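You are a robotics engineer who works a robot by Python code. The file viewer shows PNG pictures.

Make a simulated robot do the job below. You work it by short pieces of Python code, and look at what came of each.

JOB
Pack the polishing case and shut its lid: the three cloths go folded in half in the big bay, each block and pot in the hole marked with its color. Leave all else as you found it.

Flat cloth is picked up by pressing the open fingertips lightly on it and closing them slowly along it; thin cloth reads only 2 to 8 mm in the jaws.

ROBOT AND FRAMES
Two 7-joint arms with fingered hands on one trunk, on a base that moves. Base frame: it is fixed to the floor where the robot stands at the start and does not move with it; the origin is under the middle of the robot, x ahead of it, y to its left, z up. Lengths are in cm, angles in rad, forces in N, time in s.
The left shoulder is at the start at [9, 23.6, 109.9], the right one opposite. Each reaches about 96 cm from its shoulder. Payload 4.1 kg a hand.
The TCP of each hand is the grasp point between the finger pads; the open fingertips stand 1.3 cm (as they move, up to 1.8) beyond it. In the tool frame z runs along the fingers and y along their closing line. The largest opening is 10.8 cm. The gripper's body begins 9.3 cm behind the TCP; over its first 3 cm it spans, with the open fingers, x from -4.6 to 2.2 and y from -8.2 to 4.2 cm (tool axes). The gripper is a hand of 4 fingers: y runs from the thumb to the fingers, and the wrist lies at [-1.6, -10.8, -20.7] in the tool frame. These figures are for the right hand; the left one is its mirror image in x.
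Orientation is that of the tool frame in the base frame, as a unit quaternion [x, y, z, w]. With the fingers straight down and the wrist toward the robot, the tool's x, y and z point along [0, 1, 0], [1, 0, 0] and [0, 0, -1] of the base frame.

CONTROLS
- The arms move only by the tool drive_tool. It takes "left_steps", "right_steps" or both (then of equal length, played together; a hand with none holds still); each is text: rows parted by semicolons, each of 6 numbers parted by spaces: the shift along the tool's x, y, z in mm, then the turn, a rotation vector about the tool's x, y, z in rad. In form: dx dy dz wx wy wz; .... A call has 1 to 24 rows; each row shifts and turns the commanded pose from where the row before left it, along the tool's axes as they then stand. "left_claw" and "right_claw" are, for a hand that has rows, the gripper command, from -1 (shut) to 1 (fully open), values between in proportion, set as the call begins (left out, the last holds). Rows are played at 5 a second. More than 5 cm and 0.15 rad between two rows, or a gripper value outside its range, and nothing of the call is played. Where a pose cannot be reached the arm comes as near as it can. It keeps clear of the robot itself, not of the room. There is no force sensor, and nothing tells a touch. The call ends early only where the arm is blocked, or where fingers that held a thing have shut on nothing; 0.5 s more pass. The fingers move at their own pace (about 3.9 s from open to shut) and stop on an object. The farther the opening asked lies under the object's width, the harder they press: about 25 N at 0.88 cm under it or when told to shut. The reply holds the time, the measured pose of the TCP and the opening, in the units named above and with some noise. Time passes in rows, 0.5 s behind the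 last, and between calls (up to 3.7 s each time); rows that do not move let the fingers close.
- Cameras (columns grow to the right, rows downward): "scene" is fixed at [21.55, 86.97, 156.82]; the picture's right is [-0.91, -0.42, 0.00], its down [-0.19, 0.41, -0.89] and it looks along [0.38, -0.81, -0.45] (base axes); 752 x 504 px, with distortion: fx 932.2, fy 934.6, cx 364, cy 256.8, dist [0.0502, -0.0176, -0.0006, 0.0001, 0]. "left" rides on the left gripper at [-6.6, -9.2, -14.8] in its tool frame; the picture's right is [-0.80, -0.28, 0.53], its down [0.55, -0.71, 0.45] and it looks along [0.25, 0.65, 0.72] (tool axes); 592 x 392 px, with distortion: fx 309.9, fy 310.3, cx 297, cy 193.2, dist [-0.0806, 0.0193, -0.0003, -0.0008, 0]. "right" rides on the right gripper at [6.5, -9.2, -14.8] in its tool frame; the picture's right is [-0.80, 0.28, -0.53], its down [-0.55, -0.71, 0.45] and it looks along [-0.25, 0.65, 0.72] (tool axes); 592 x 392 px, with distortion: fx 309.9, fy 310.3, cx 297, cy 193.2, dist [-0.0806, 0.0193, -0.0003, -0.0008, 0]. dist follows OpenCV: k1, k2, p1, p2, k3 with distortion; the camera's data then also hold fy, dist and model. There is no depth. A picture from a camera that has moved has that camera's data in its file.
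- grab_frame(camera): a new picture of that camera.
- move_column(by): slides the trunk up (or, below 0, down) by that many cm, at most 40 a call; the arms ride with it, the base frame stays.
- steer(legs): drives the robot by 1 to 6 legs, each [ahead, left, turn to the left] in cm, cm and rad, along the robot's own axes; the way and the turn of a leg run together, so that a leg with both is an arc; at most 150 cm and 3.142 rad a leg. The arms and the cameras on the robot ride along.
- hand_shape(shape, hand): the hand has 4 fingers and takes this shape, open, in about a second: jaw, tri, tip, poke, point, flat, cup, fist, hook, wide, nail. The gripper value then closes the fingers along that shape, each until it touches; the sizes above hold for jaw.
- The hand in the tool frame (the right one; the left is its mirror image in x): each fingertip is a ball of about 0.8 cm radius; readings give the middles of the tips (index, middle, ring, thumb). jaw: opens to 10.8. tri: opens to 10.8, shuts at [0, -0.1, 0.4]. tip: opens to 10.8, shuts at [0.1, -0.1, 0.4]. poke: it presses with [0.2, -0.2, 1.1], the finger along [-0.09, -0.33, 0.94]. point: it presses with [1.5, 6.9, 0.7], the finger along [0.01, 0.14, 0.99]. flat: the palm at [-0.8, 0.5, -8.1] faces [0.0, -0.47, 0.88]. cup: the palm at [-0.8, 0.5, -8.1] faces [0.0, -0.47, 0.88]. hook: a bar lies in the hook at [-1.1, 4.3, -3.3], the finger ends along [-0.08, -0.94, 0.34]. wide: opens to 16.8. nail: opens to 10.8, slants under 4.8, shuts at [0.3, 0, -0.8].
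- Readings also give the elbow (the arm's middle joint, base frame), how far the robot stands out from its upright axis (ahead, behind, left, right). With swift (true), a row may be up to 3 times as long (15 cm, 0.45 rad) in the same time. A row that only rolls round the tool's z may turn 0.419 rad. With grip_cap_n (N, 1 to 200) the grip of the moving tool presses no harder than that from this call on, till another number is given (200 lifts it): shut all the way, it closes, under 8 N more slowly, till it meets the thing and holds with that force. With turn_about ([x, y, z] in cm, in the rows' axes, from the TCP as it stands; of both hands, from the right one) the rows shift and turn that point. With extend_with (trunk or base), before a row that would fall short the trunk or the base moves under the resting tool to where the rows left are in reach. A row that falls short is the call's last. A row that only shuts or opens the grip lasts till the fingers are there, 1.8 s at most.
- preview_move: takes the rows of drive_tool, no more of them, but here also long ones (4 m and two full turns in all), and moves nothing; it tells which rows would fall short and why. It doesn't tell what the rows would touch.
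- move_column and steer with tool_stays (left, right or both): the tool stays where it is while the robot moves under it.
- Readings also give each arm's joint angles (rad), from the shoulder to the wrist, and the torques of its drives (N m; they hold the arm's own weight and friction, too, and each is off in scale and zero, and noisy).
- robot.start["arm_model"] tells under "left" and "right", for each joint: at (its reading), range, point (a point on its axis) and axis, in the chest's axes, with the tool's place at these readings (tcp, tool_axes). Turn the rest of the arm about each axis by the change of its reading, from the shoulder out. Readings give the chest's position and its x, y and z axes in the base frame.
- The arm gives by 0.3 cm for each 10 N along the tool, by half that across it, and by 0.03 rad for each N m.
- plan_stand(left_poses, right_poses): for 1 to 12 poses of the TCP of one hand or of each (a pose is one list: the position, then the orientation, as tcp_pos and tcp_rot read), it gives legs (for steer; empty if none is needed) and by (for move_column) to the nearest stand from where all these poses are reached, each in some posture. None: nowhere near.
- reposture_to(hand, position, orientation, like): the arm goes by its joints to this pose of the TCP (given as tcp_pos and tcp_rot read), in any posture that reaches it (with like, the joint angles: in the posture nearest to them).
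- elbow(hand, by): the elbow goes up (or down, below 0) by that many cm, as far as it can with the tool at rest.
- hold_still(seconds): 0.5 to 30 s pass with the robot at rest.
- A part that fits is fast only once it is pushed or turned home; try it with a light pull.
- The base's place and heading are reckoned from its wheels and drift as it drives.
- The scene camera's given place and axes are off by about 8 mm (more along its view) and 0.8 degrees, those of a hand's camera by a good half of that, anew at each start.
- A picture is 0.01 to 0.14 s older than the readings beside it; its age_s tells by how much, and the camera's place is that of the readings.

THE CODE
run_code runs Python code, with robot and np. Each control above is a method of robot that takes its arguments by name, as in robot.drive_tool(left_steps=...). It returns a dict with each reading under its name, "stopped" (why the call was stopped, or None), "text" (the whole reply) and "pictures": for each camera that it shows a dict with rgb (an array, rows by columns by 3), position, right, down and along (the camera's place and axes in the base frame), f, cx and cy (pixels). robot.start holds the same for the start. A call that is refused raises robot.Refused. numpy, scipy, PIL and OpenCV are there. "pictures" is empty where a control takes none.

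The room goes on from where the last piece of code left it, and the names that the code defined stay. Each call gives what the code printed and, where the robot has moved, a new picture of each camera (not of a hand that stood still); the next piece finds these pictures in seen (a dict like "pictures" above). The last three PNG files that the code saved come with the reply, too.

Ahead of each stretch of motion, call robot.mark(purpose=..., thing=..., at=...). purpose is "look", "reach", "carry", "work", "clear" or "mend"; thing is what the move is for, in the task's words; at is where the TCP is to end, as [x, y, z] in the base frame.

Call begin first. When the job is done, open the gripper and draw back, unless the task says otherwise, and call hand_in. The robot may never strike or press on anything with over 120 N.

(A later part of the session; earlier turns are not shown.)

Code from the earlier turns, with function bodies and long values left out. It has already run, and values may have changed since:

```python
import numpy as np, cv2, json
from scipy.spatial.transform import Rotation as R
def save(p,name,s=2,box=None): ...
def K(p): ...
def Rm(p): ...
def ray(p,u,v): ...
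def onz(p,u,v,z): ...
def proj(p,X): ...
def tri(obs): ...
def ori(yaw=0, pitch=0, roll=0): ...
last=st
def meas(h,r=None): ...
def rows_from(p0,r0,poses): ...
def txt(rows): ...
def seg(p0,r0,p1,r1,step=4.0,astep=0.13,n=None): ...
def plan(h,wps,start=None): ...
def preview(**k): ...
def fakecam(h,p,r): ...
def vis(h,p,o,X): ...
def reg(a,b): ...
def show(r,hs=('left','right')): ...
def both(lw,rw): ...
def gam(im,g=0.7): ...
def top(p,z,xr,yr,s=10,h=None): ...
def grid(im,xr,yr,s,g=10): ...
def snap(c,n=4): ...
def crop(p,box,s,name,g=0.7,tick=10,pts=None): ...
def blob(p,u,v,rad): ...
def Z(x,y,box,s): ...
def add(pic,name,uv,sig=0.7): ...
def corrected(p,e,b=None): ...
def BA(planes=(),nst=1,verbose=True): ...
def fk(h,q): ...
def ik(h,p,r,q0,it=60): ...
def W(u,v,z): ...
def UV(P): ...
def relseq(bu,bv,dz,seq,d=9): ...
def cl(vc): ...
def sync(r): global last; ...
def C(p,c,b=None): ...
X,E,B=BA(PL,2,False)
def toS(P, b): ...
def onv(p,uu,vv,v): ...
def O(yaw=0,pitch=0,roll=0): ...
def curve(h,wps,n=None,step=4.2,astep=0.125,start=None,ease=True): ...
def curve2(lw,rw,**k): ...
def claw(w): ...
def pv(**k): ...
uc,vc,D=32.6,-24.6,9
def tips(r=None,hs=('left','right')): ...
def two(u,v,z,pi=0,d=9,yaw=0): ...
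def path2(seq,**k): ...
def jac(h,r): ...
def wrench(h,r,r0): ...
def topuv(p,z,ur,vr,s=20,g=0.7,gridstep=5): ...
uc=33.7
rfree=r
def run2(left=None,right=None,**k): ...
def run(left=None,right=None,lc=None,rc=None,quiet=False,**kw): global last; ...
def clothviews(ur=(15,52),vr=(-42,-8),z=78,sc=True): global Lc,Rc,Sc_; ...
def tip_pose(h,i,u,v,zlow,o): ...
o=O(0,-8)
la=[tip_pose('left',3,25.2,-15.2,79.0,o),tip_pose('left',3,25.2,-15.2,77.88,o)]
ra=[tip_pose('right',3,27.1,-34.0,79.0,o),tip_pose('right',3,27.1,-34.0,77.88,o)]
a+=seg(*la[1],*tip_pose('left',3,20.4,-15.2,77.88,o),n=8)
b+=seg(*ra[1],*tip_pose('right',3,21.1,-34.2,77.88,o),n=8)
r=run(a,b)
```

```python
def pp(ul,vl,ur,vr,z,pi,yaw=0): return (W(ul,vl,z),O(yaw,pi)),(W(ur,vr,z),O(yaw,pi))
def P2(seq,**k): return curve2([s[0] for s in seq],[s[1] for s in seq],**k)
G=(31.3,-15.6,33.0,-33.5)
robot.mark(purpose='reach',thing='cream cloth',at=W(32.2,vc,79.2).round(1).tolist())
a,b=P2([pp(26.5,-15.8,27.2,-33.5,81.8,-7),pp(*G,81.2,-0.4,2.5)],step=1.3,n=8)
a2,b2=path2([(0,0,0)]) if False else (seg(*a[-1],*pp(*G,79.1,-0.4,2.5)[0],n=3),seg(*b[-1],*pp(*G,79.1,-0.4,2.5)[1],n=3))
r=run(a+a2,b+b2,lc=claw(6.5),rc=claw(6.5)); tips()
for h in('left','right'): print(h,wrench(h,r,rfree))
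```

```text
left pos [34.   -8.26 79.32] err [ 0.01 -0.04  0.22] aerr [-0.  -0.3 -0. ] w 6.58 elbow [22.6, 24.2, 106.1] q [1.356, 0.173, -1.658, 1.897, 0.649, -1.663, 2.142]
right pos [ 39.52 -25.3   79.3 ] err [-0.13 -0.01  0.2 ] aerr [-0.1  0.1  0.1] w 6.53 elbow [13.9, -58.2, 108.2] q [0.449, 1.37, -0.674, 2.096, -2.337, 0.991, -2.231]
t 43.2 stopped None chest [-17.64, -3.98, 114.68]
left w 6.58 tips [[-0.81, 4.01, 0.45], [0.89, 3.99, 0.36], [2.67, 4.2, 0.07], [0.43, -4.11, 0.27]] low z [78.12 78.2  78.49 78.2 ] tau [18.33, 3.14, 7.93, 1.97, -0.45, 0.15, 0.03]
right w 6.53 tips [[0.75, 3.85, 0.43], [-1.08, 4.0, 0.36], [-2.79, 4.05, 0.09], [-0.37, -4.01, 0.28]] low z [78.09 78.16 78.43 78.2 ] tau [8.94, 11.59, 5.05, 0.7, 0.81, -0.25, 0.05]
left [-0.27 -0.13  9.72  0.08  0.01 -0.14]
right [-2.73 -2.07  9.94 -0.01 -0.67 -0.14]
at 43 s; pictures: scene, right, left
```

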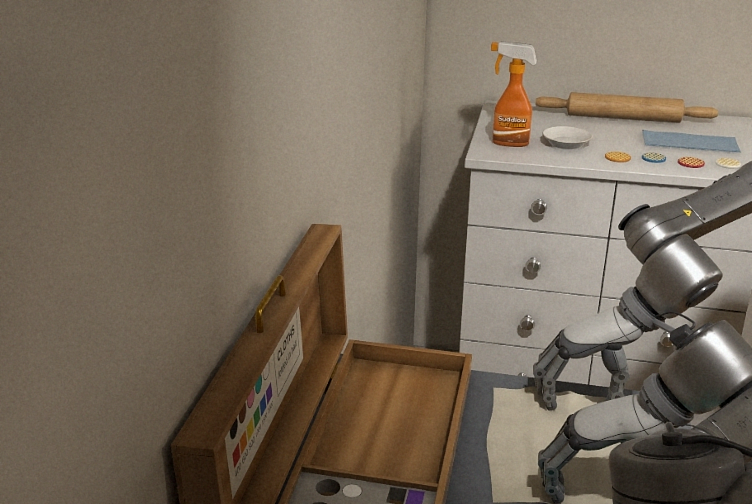

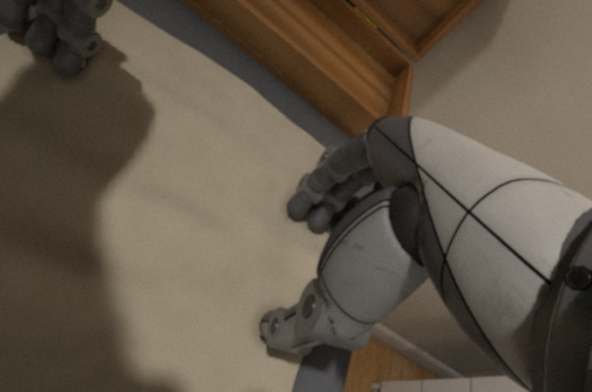

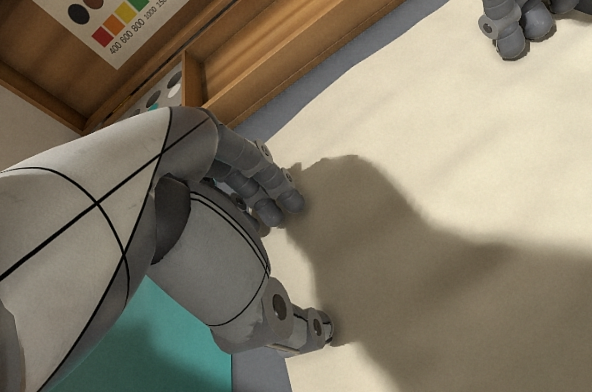

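```python
robot.mark(purpose='work',thing='cream cloth',at=W(32.2,vc,79.2).round(1).tolist())
l,rr=pp(*G,79.1,-0.4,2.5)
r=run([l]*12,[rr]*12,lc=-1,rc=-1); tips()
for h in('left','right'): print(h,wrench(h,r,rfree))
clothviews()
```

```text
left pos [34.05 -8.33 79.31] err [ 0.06 -0.11  0.21] aerr [-0.3 -0.5 -0.1] w 0.0 elbow [22.6, 24.2, 106.0] q [1.356, 0.173, -1.658, 1.899, 0.646, -1.662, 2.143]
right pos [ 39.61 -25.29  79.34] err [-0.04 -0.    0.24] aerr [-0.  -0.1 -0. ] w 0.0 elbow [13.9, -58.2, 108.2] q [0.45, 1.37, -0.672, 2.098, -2.339, 0.991, -2.227]
t 48.1 stopped None chest [-17.6, -4.0, 114.64]
left w 0.0 tips [[-1.01, 0.35, 0.47], [1.26, -0.1, 0.33], [2.62, -0.21, 0.05], [-0.1, -0.69, 0.14]] low z [78.05 78.17 78.44 78.36] tau [17.71, 4.25, 7.13, 2.42, 0.16, -0.49, -0.04]
right w 0.0 tips [[0.91, 0.41, 0.5], [-0.8, 0.09, 0.42], [-2.67, 0.06, 0.12], [0.19, -0.21, -0.04]] low z [78.04 78.12 78.42 78.58] tau [7.29, 12.42, 4.4, 0.3, 0.82, 0.16, 0.03]
left [ 1.66 -4.37  8.74  0.16 -0.02 -0.2 ]
right [-0.84  0.14 10.92 -0.25 -0.51 -0.2 ]
at 48 s; pictures: scene, right, left, a.png, b.png
```

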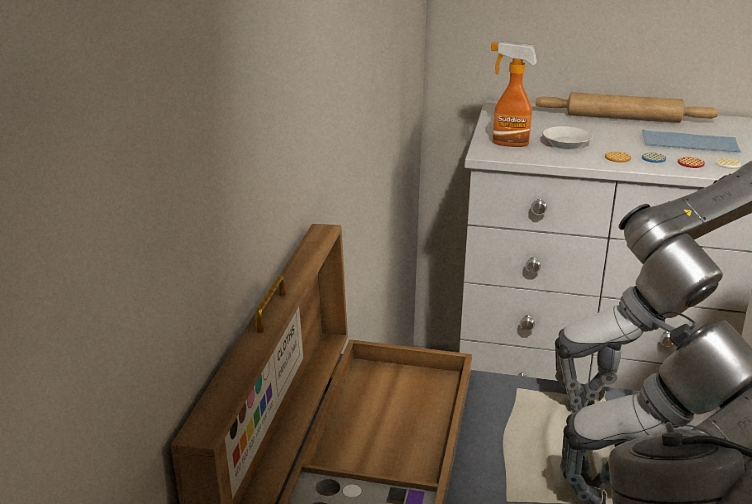

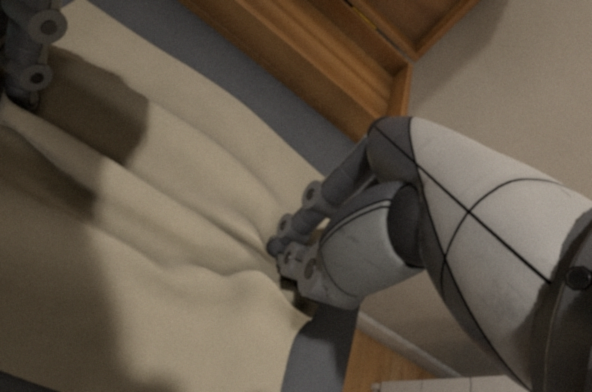

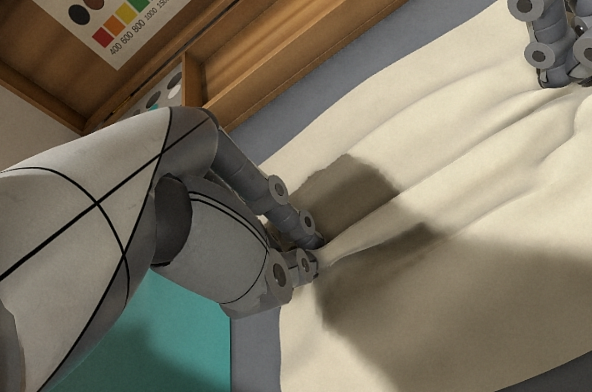

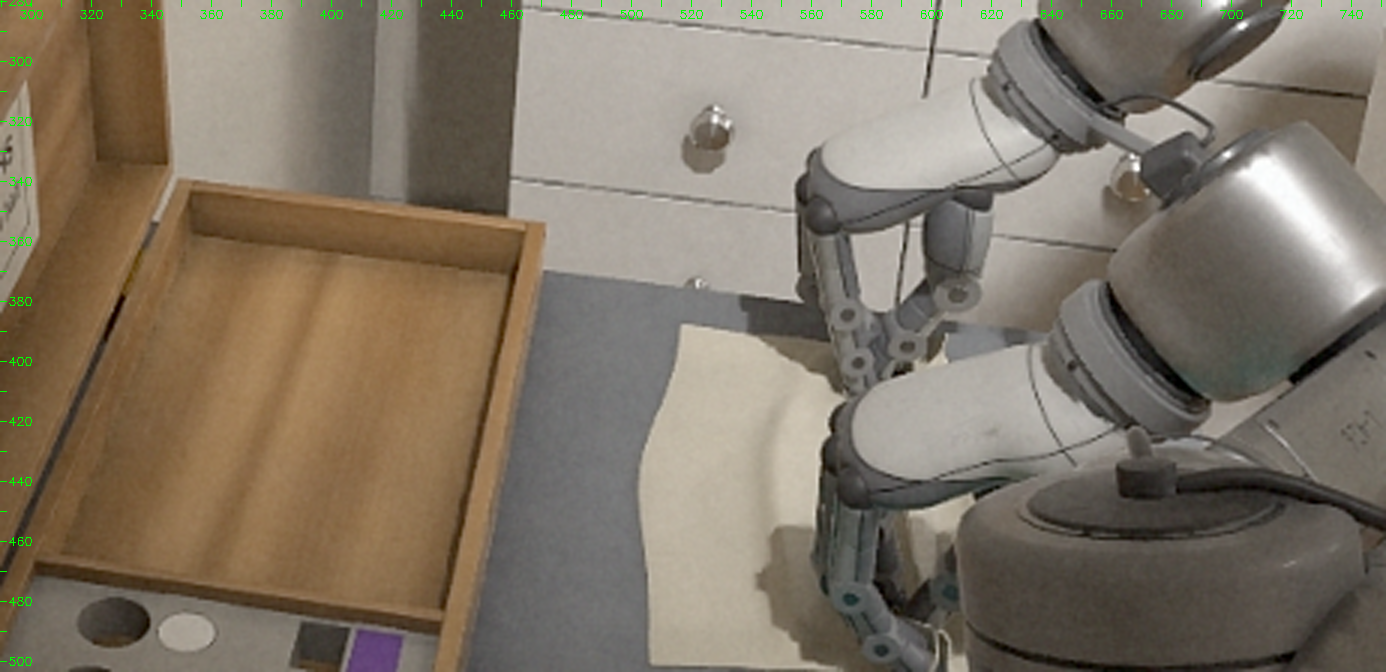

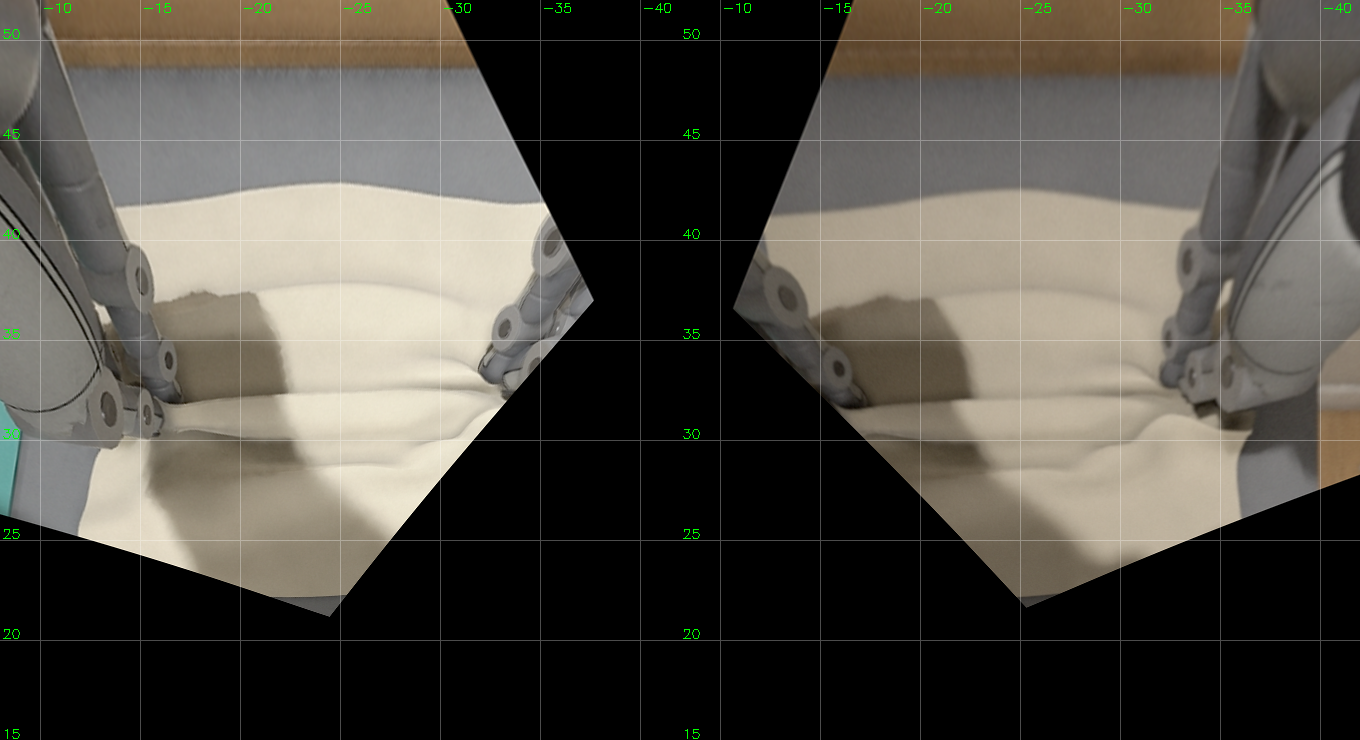

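```python
crop(Rc,(170,180,370,392),5,'a.png',g=0.7); crop(Lc,(470,0,592,200),6,'b.png',g=1.3); crop(Lc,(240,180,440,392),5,'c.png',g=1.0)
```

```text
at 48 s; pictures: a.png, b.png, c.png
```

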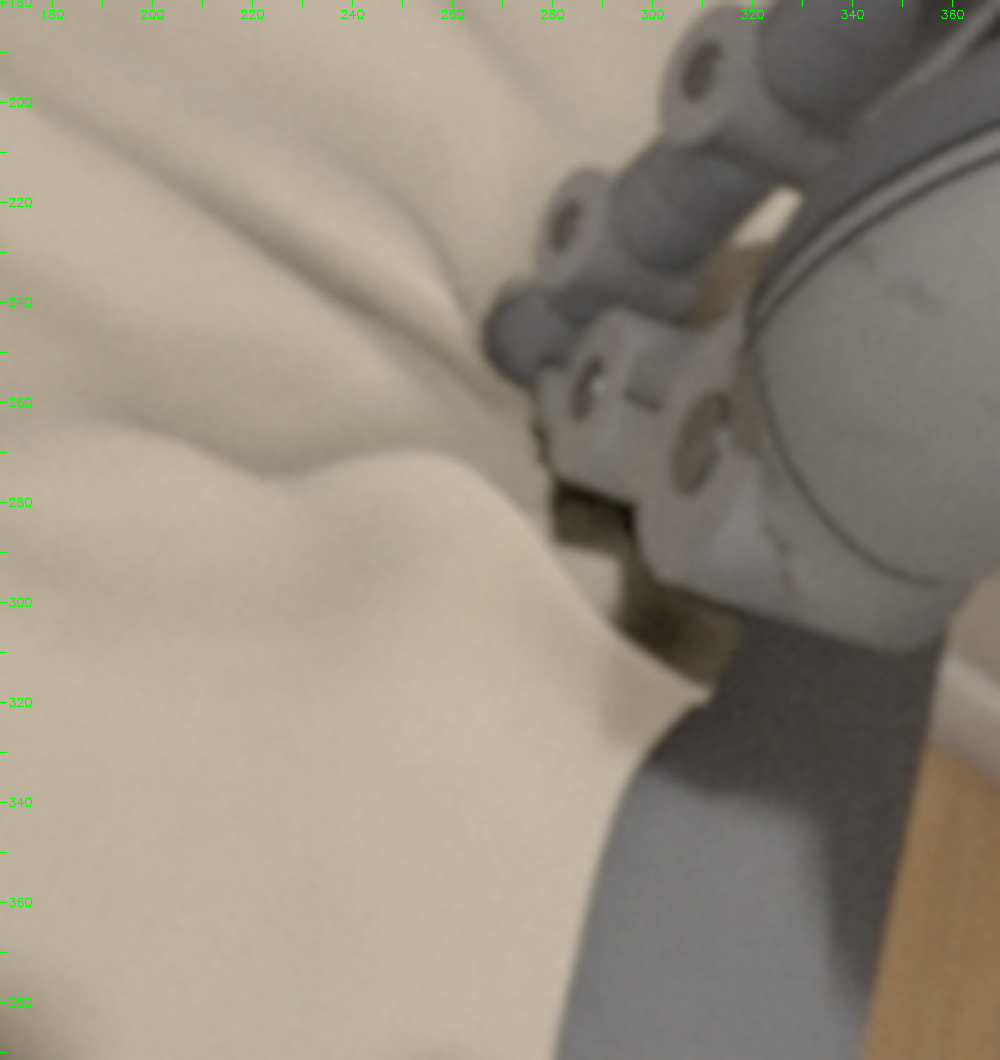

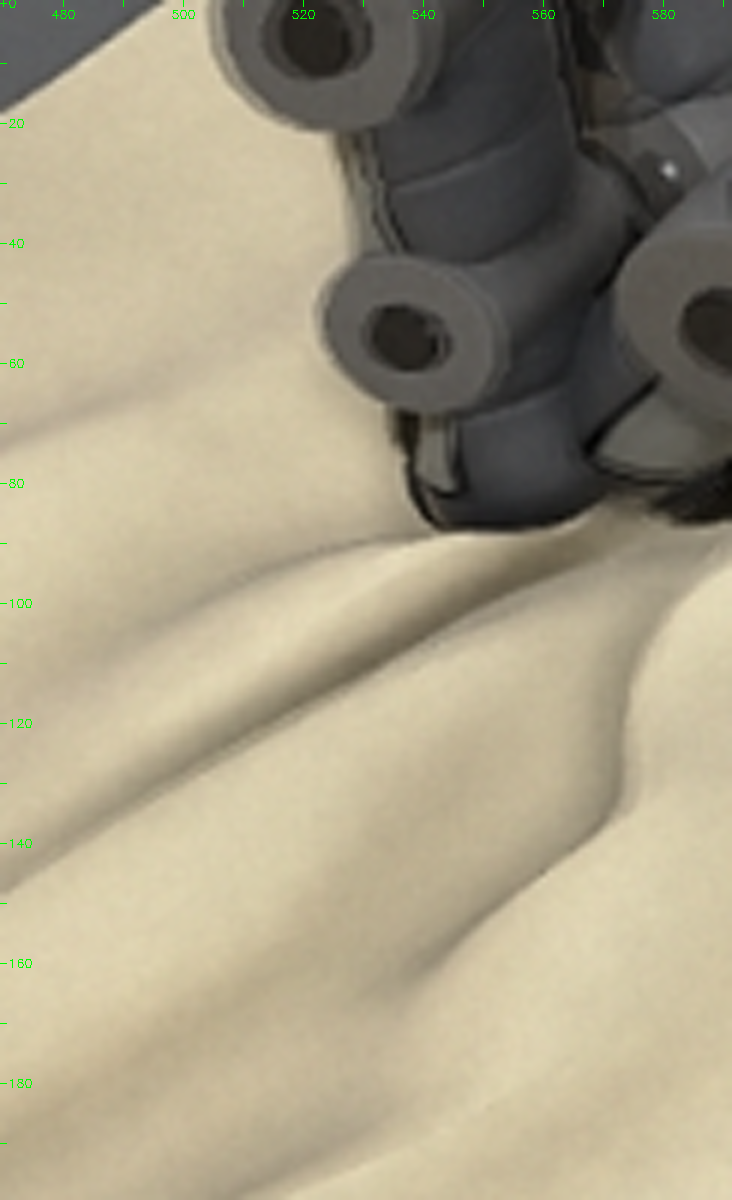

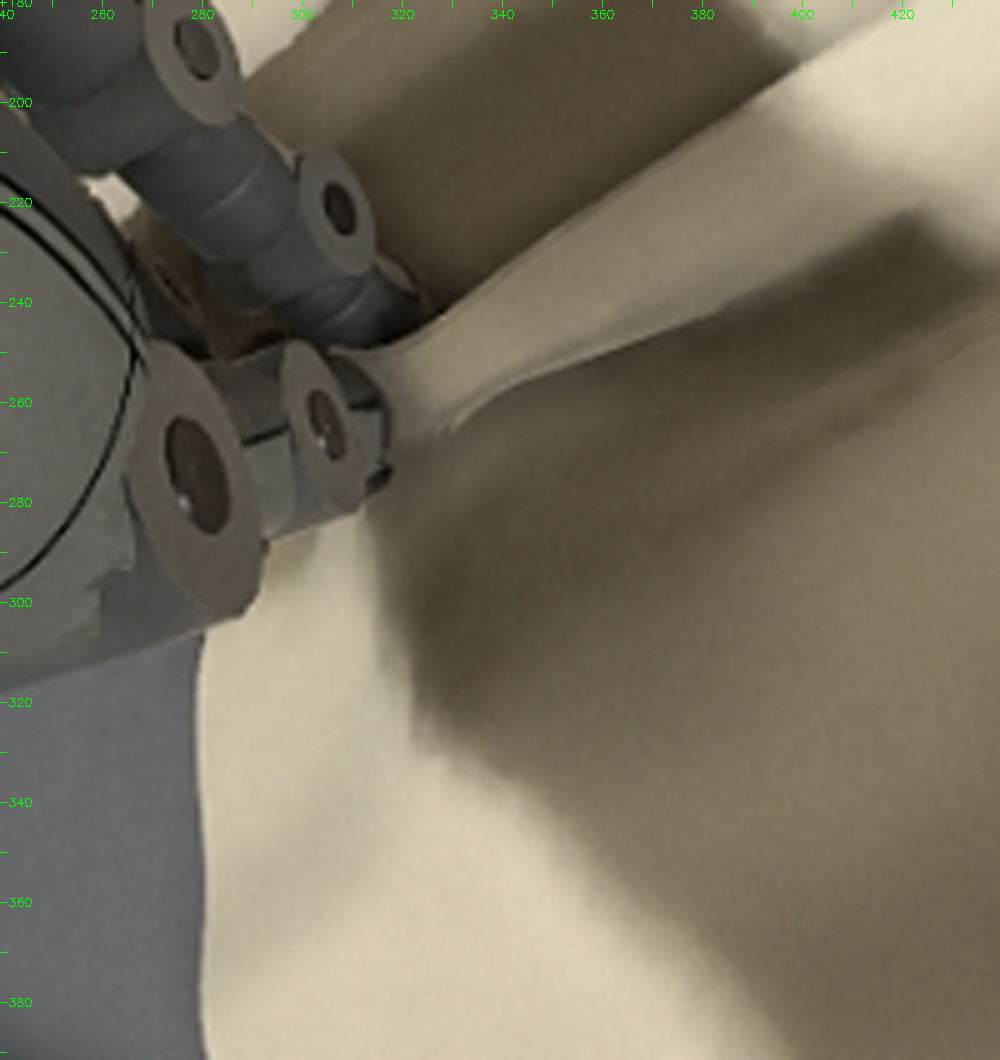

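```python
robot.mark(purpose='mend',thing='cream cloth',at=W(31.3,-33.3,79.2).round(1).tolist())
oR=O(1,-1.0)
b=curve('right',[(W(33.0,-33.5,81.5),O(2,-0.5)),(W(31.3,-33.3,82.0),oR)],step=1.0,n=2)
# lift first with the fingers shut, then open on the way over and down
r=run(right=b[:3],quiet=True)
b=b[3:]+[b[-1]]*4; b+=seg(*b[-1],W(31.3,-33.3,79.05),oR,n=3)
r=run(right=b,rc=claw(4.4)); tips()
print(wrench('right',r,rfree)); clothviews()
```

```text
right pos [ 37.78 -25.49  79.34] err [-0.16 -0.02  0.29] aerr [0.  0.8 0.2] w 4.44 elbow [13.2, -58.7, 108.6] q [0.421, 1.389, -0.663, 2.154, -2.368, 1.011, -2.161]
t 52.1 stopped None chest [-17.67, -4.0, 114.67]
left w 0.0 tips [[-1.01, 0.35, 0.47], [1.26, -0.1, 0.33], [2.62, -0.21, 0.05], [-0.17, -0.8, 0.07]] low z [78.08 78.2  78.47 78.46] tau [18.44, 3.31, 6.97, 2.56, 0.42, -0.38, -0.12]
right w 4.44 tips [[0.74, 3.0, 0.45], [-1.01, 2.98, 0.4], [-2.82, 3.02, -0.04], [-0.26, -2.94, 0.31]] low z [78.11 78.15 78.58 78.22] tau [7.74, 11.34, 4.12, 0.42, 0.46, -0.17, 0.08]
[-2.47 -2.14 13.83  0.07 -0.13  0.  ]
at 52 s; pictures: scene, right, a.png, b.png
```

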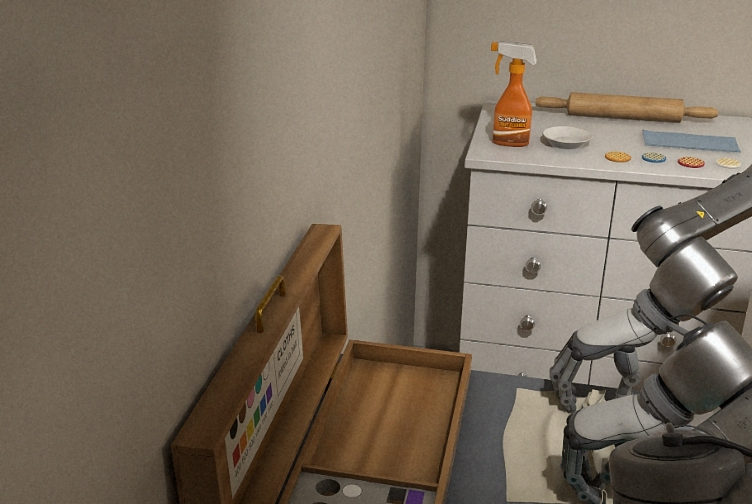

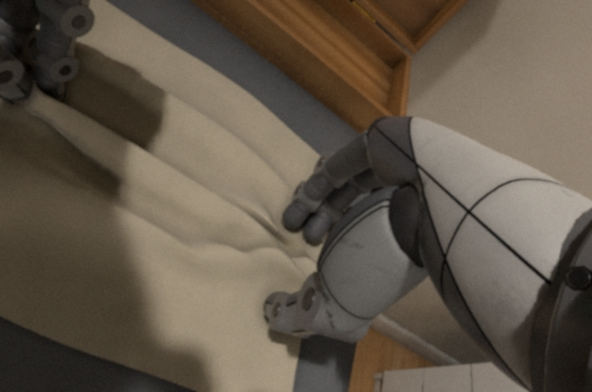

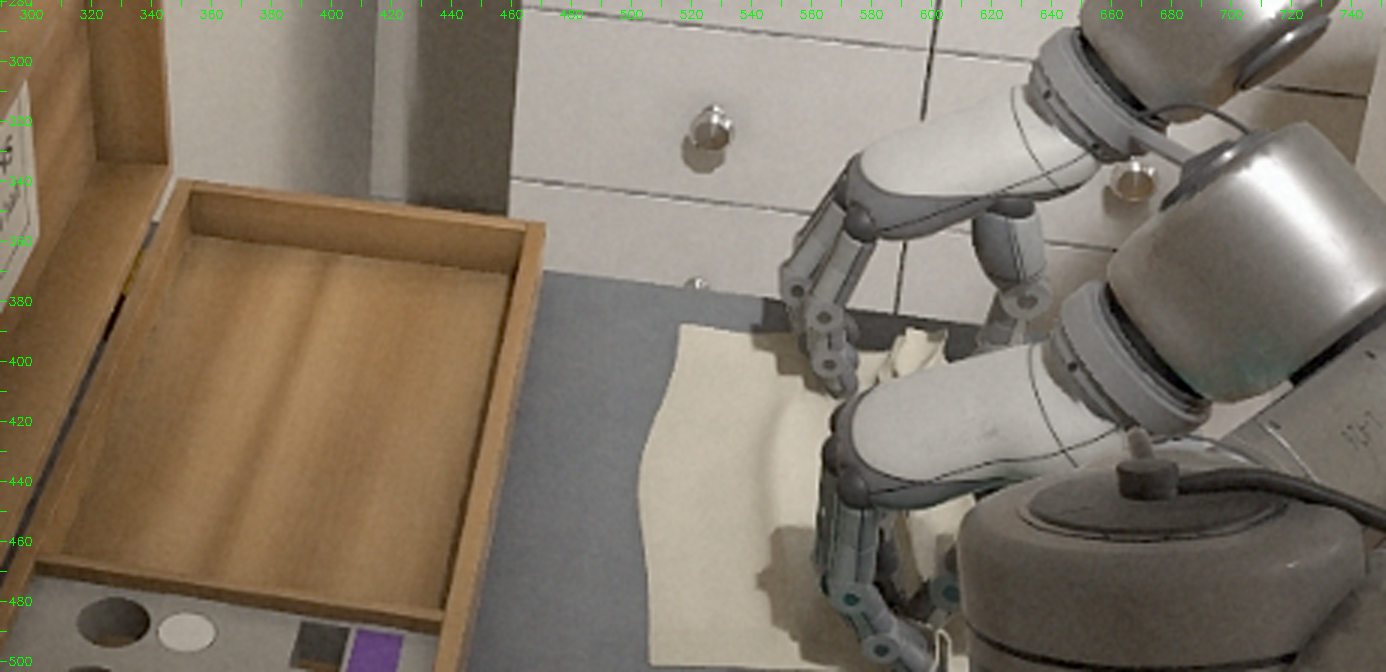

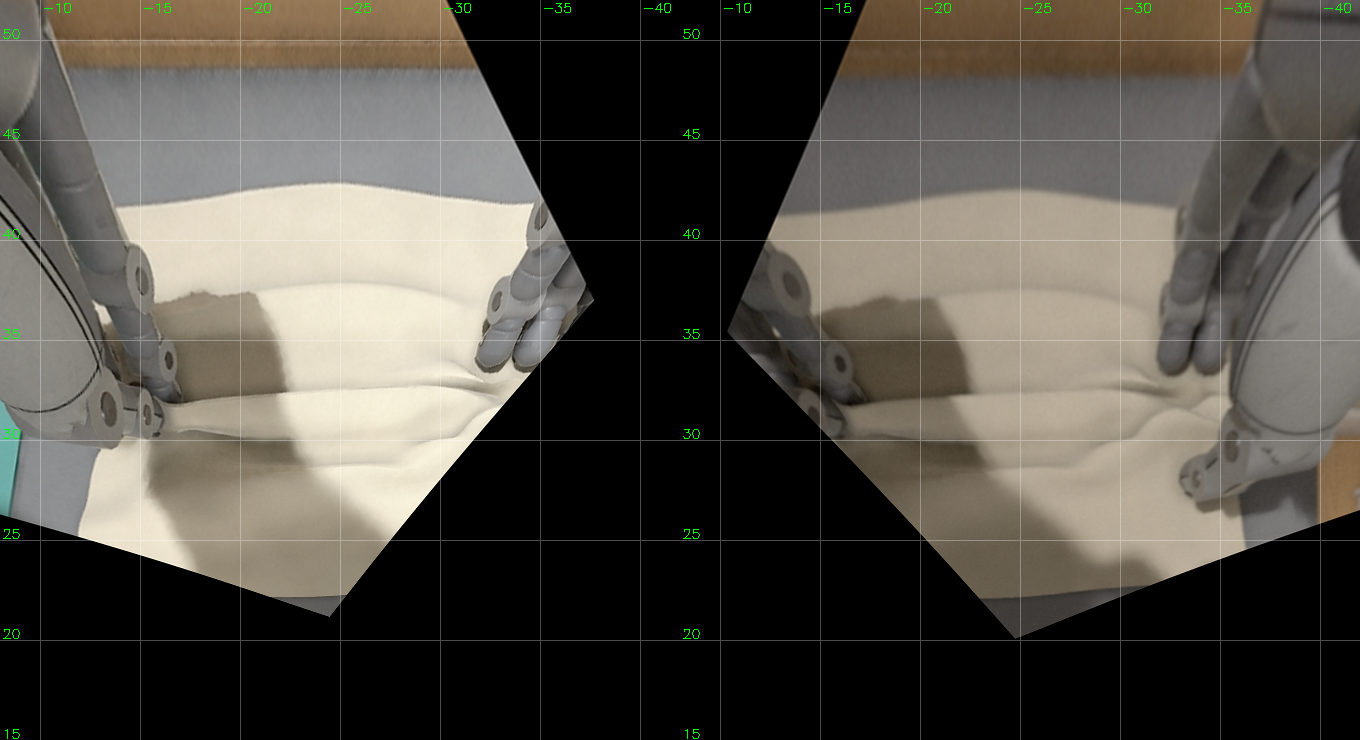

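```python
b=[(W(31.5,-33.3,79.9),oR),(W(32.4,-33.3,80.1),oR),(W(32.5,-33.3,79.5),oR),(W(32.5,-33.3,79.12),oR),(W(32.5,-33.3,79.12),oR)]
r=run(right=b,quiet=True)
r=run(right=[b[-1]]*9,rc=-1); tips()
print(wrench('right',r,rfree)); clothviews(); crop(Rc,(170,180,370,392),5,'c.png',g=0.7)
```

```text
right pos [ 39.01 -25.04  79.42] err [-0.1   0.16  0.3 ] aerr [0.2 0.2 0.3] w 0.1 elbow [13.8, -58.2, 108.1] q [0.442, 1.368, -0.668, 2.124, -2.367, 1.012, -2.178]
t 57.5 stopped None chest [-17.66, -3.96, 114.65]
left w 0.0 tips [[-1.01, 0.35, 0.47], [1.26, -0.1, 0.33], [2.62, -0.21, 0.05], [-0.17, -0.8, 0.07]] low z [78.08 78.2  78.47 78.46] tau [18.22, 3.83, 6.82, 2.27, 0.18, -0.36, -0.09]
right w 0.1 tips [[1.21, 0.38, 0.22], [-1.02, 0.3, 0.46], [-2.77, 0.07, 0.02], [0.09, -1.06, 0.15]] low z [78.41 78.16 78.59 78.45] tau [7.42, 13.25, 4.4, -0.45, 0.36, 0.52, 0.03]
[-1.18  1.43 11.37 -0.07 -0.34  0.  ]
at 58 s; pictures: scene, right, a.png, b.png, c.png
```

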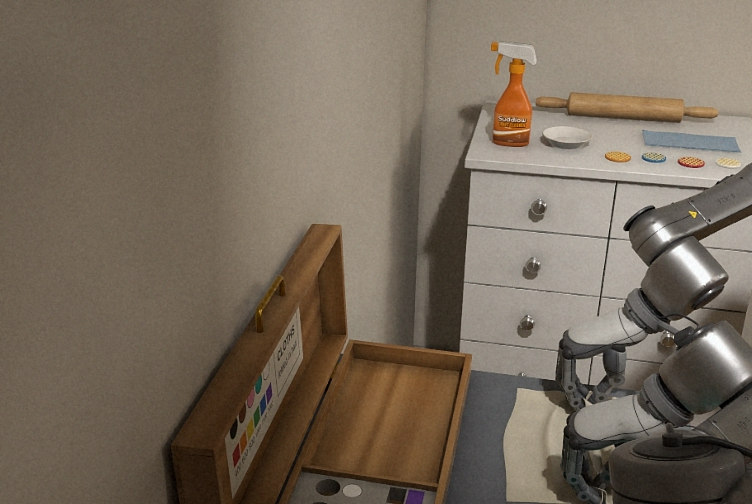

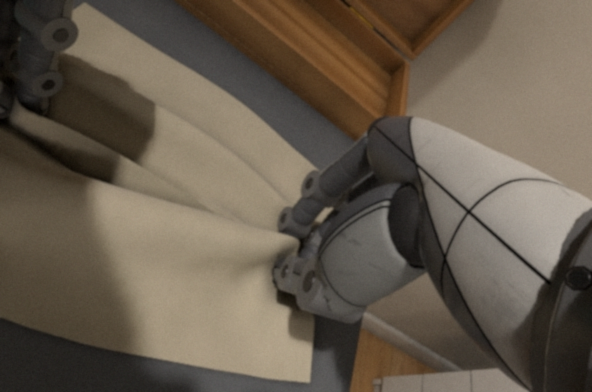

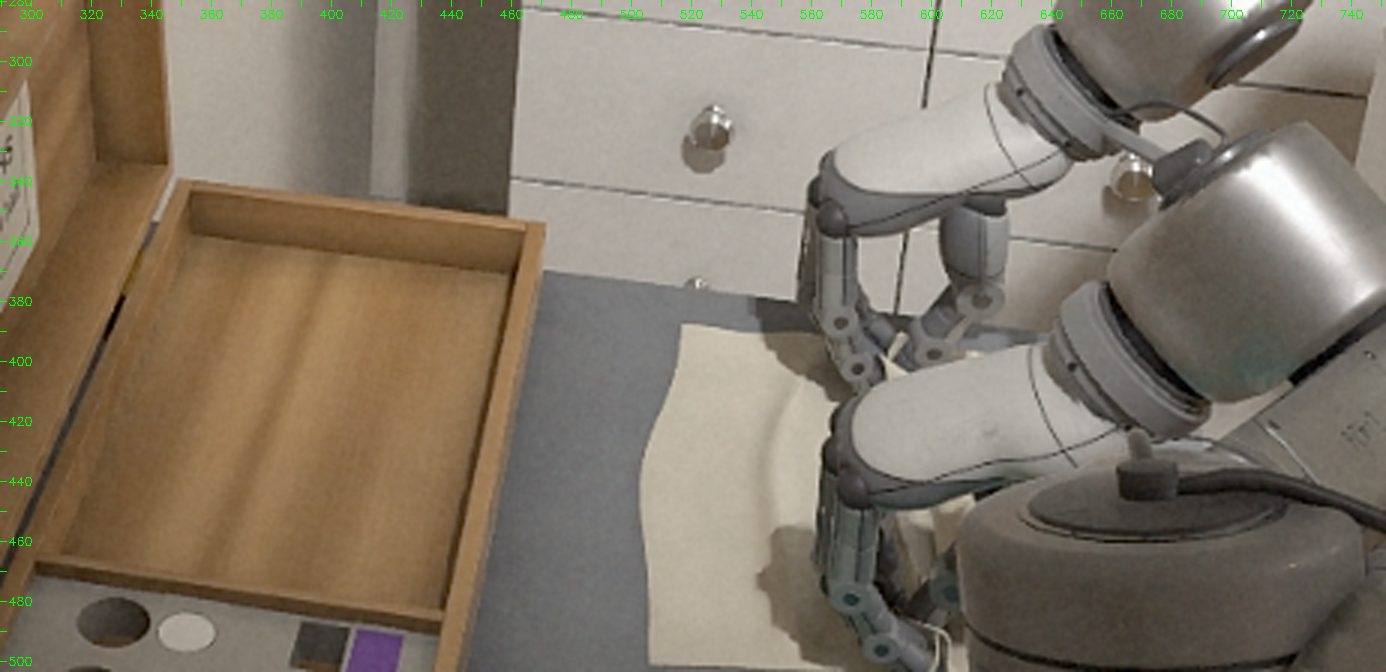

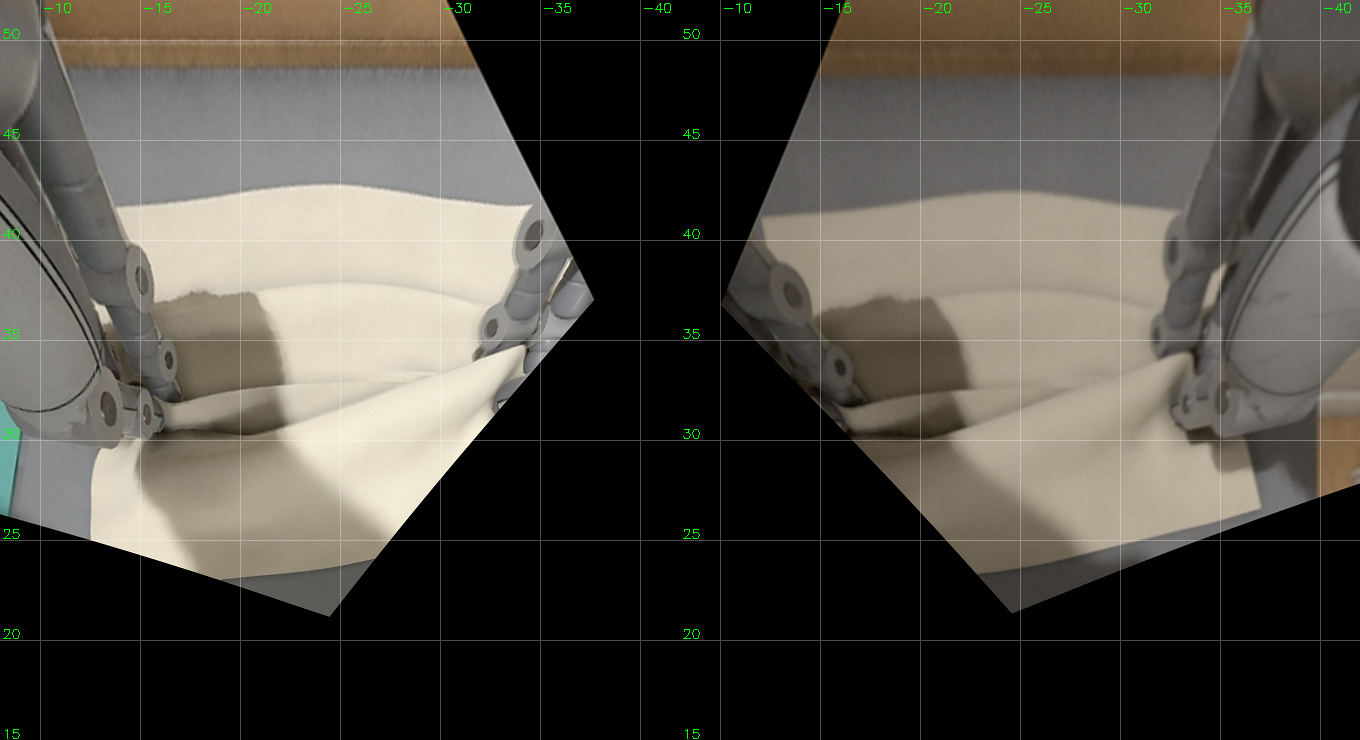

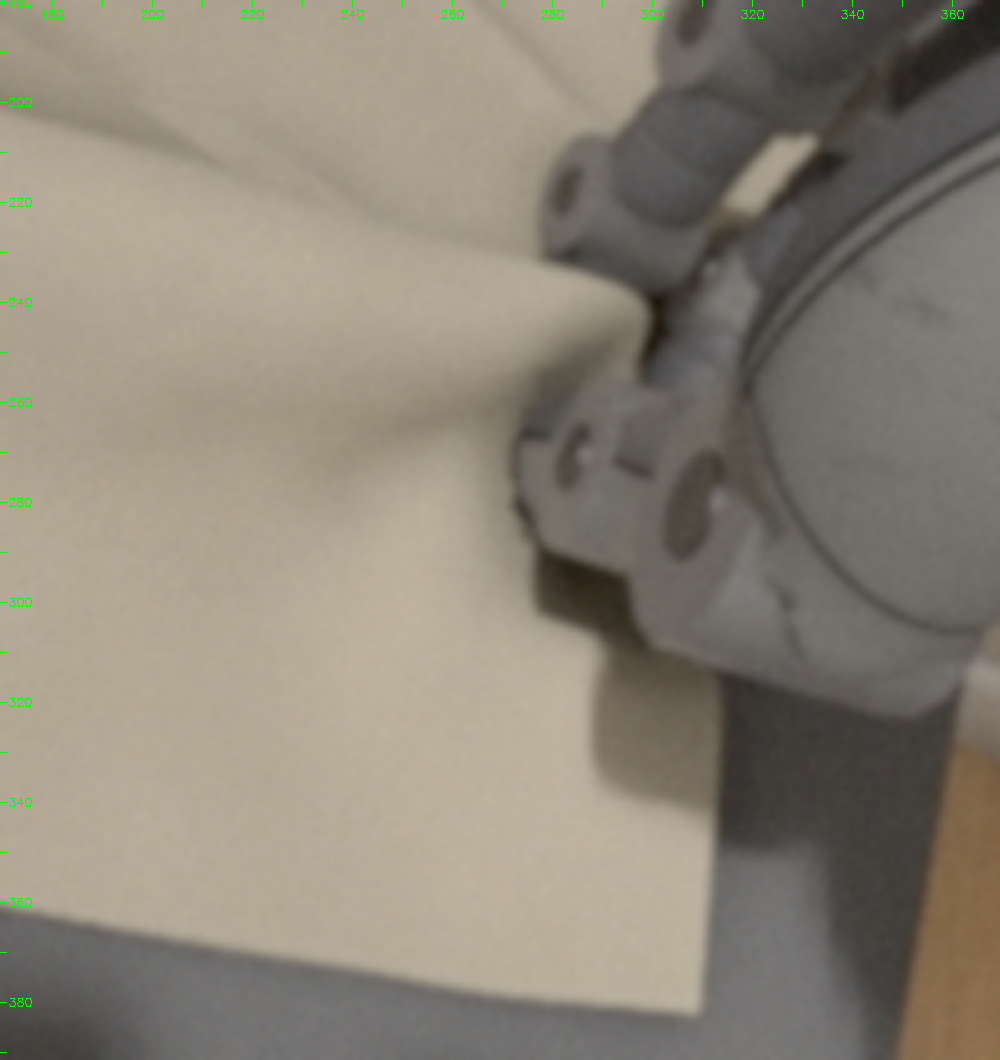

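```python
robot.mark(purpose='carry',thing='cream cloth',at=W(58,-23.5,81).round(1).tolist())
a,b=P2([pp(31.5,-15.5,32.5,-33.4,83,-1,1),pp(33,-15.2,33.5,-33.2,89,-4,0),pp(38,-14.7,38,-32.7,94.5,-12,0)],step=1.8)
r=run(a,b); tips()
Lc=snap('left',1);Rc=snap('right',1);Sc_=snap('scene',2); crop(Sc_,(400,230,752,504),3.5,'a.png')
```

```text
left pos [40.3  -5.85 94.41] err [-0.02 -0.   -0.09] aerr [-0.1 -0.   0.1] w 0.0 elbow [23.8, 26.6, 115.5] q [1.56, 0.3, -1.511, 1.981, 0.688, -1.733, 2.016]
right pos [ 44.27 -23.35  94.31] err [-0.07  0.04 -0.19] aerr [-0.2  0.3  0.1] w 0.02 elbow [15.3, -58.1, 113.9] q [0.627, 1.463, -0.517, 2.173, -2.232, 1.108, -2.173]
t 60.5 stopped None chest [-17.49, -3.98, 114.58]
left w 0.0 tips [[-1.01, 0.35, 0.47], [1.26, -0.1, 0.33], [2.62, -0.21, 0.05], [-0.17, -0.61, 0.11]] low z [93.23 93.26 93.51 93.38] tau [23.07, 8.3, 11.24, 0.6, -1.67, -0.68, -0.01]
right w 0.02 tips [[0.23, 0.68, 0.41], [-1.14, 0.07, 0.5], [-2.77, 0.07, 0.02], [0.11, -0.79, 0.12]] low z [93.25 93.04 93.51 93.23] tau [12.49, 14.27, 9.12, -1.19, -0.01, -0.38, 0.05]
at 61 s; pictures: scene, right, left, a.png
```

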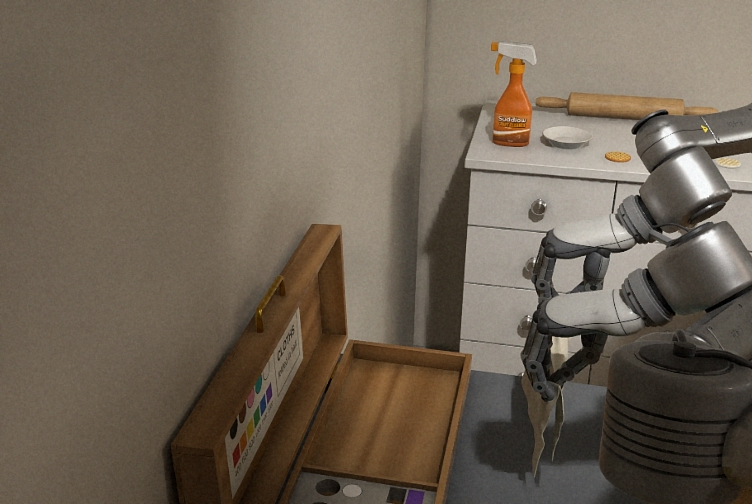

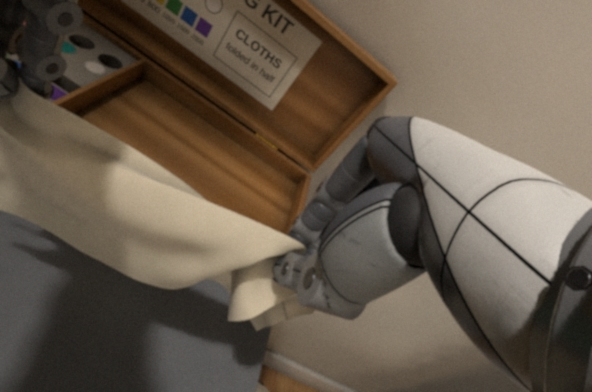

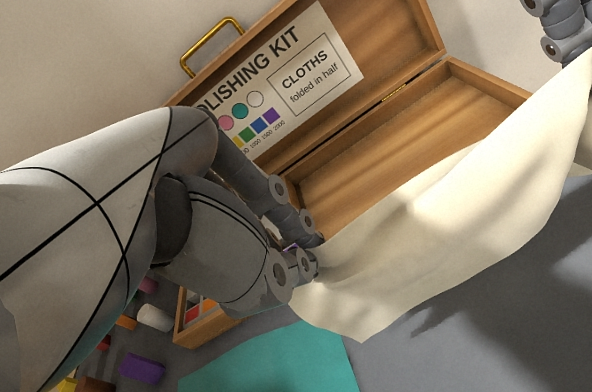

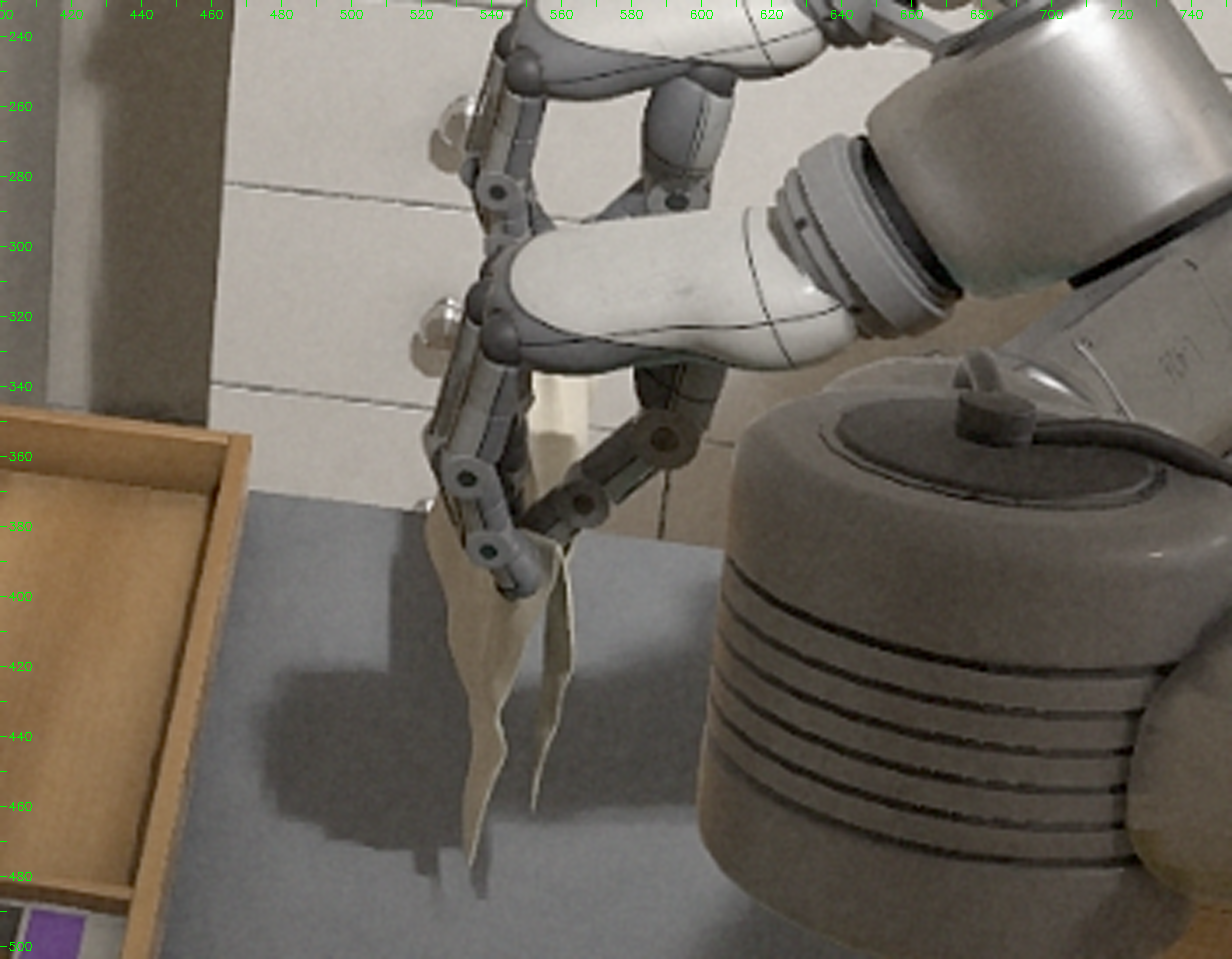

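```python
def CS(p): 
    q=corrected(p,E['scene']); b=B[0]
    Rz=R.from_euler('z',-b[2]).as_matrix(); q['position']=Rz@(q['position']-np.r_[b[:2],0]); q['right'],q['down'],q['along']=Rm(q)@Rz.T; return q
def onu(p,uu,vv,u):
    o,d=ray(p,uu,vv); o2,d2=UV(o),UV(d); return o2+d2*(u-o2[0])/d2[0]
s_,l_,r_=CS(Sc_),C(Lc,'left'),C(Rc,'right')
P,e=tri([(s_,552,462),(l_,362,342)]); print('near left',UV(P).round(1),e)
print('far left',[onv(s_,534,477,v).round(1) for v in(-12.5,-14)],'near left',[onv(s_,552,462,v).round(1) for v in(-12.5,-14)],'crest',onv(s_,559,385,-11.5).round(1))
print('right near corner',[onu(r_,228,321,u).round(1) for u in(35.5,36.5,37.5)],'right far',[onu(r_,256,329,u).round(1) for u in(37,38,39)])
P,e=tri([(r_,172,289),(l_,535,232)]); print('mid bottom',UV(P).round(1),e)
crop(Rc,(0,60,340,360),4,'a.png'); crop(Lc,(270,30,592,360),4,'b.png',g=1.1)
```

```text
near left [ 36.5 -12.9  83.8] [0.17, 0.17]
far left [array([ 38.3, -12.5,  81.3]), array([ 38.3, -14. ,  80.1])] near left [array([ 36.4, -12.5,  84. ]), array([ 36.3, -14. ,  82.8])] crest [ 36.7 -11.5  95.7]
right near corner [array([ 35.5, -32. ,  88. ]), array([ 36.5, -32.6,  86.1]), array([ 37.5, -33.2,  84.2])] right far [array([ 37., -35.,  86.]), array([ 38. , -35.7,  84.2]), array([ 39. , -36.5,  82.3])]
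mid bottom [ 38.8 -28.4  81.8] [0.05, 0.05]
at 61 s; pictures: a.png, b.png
```

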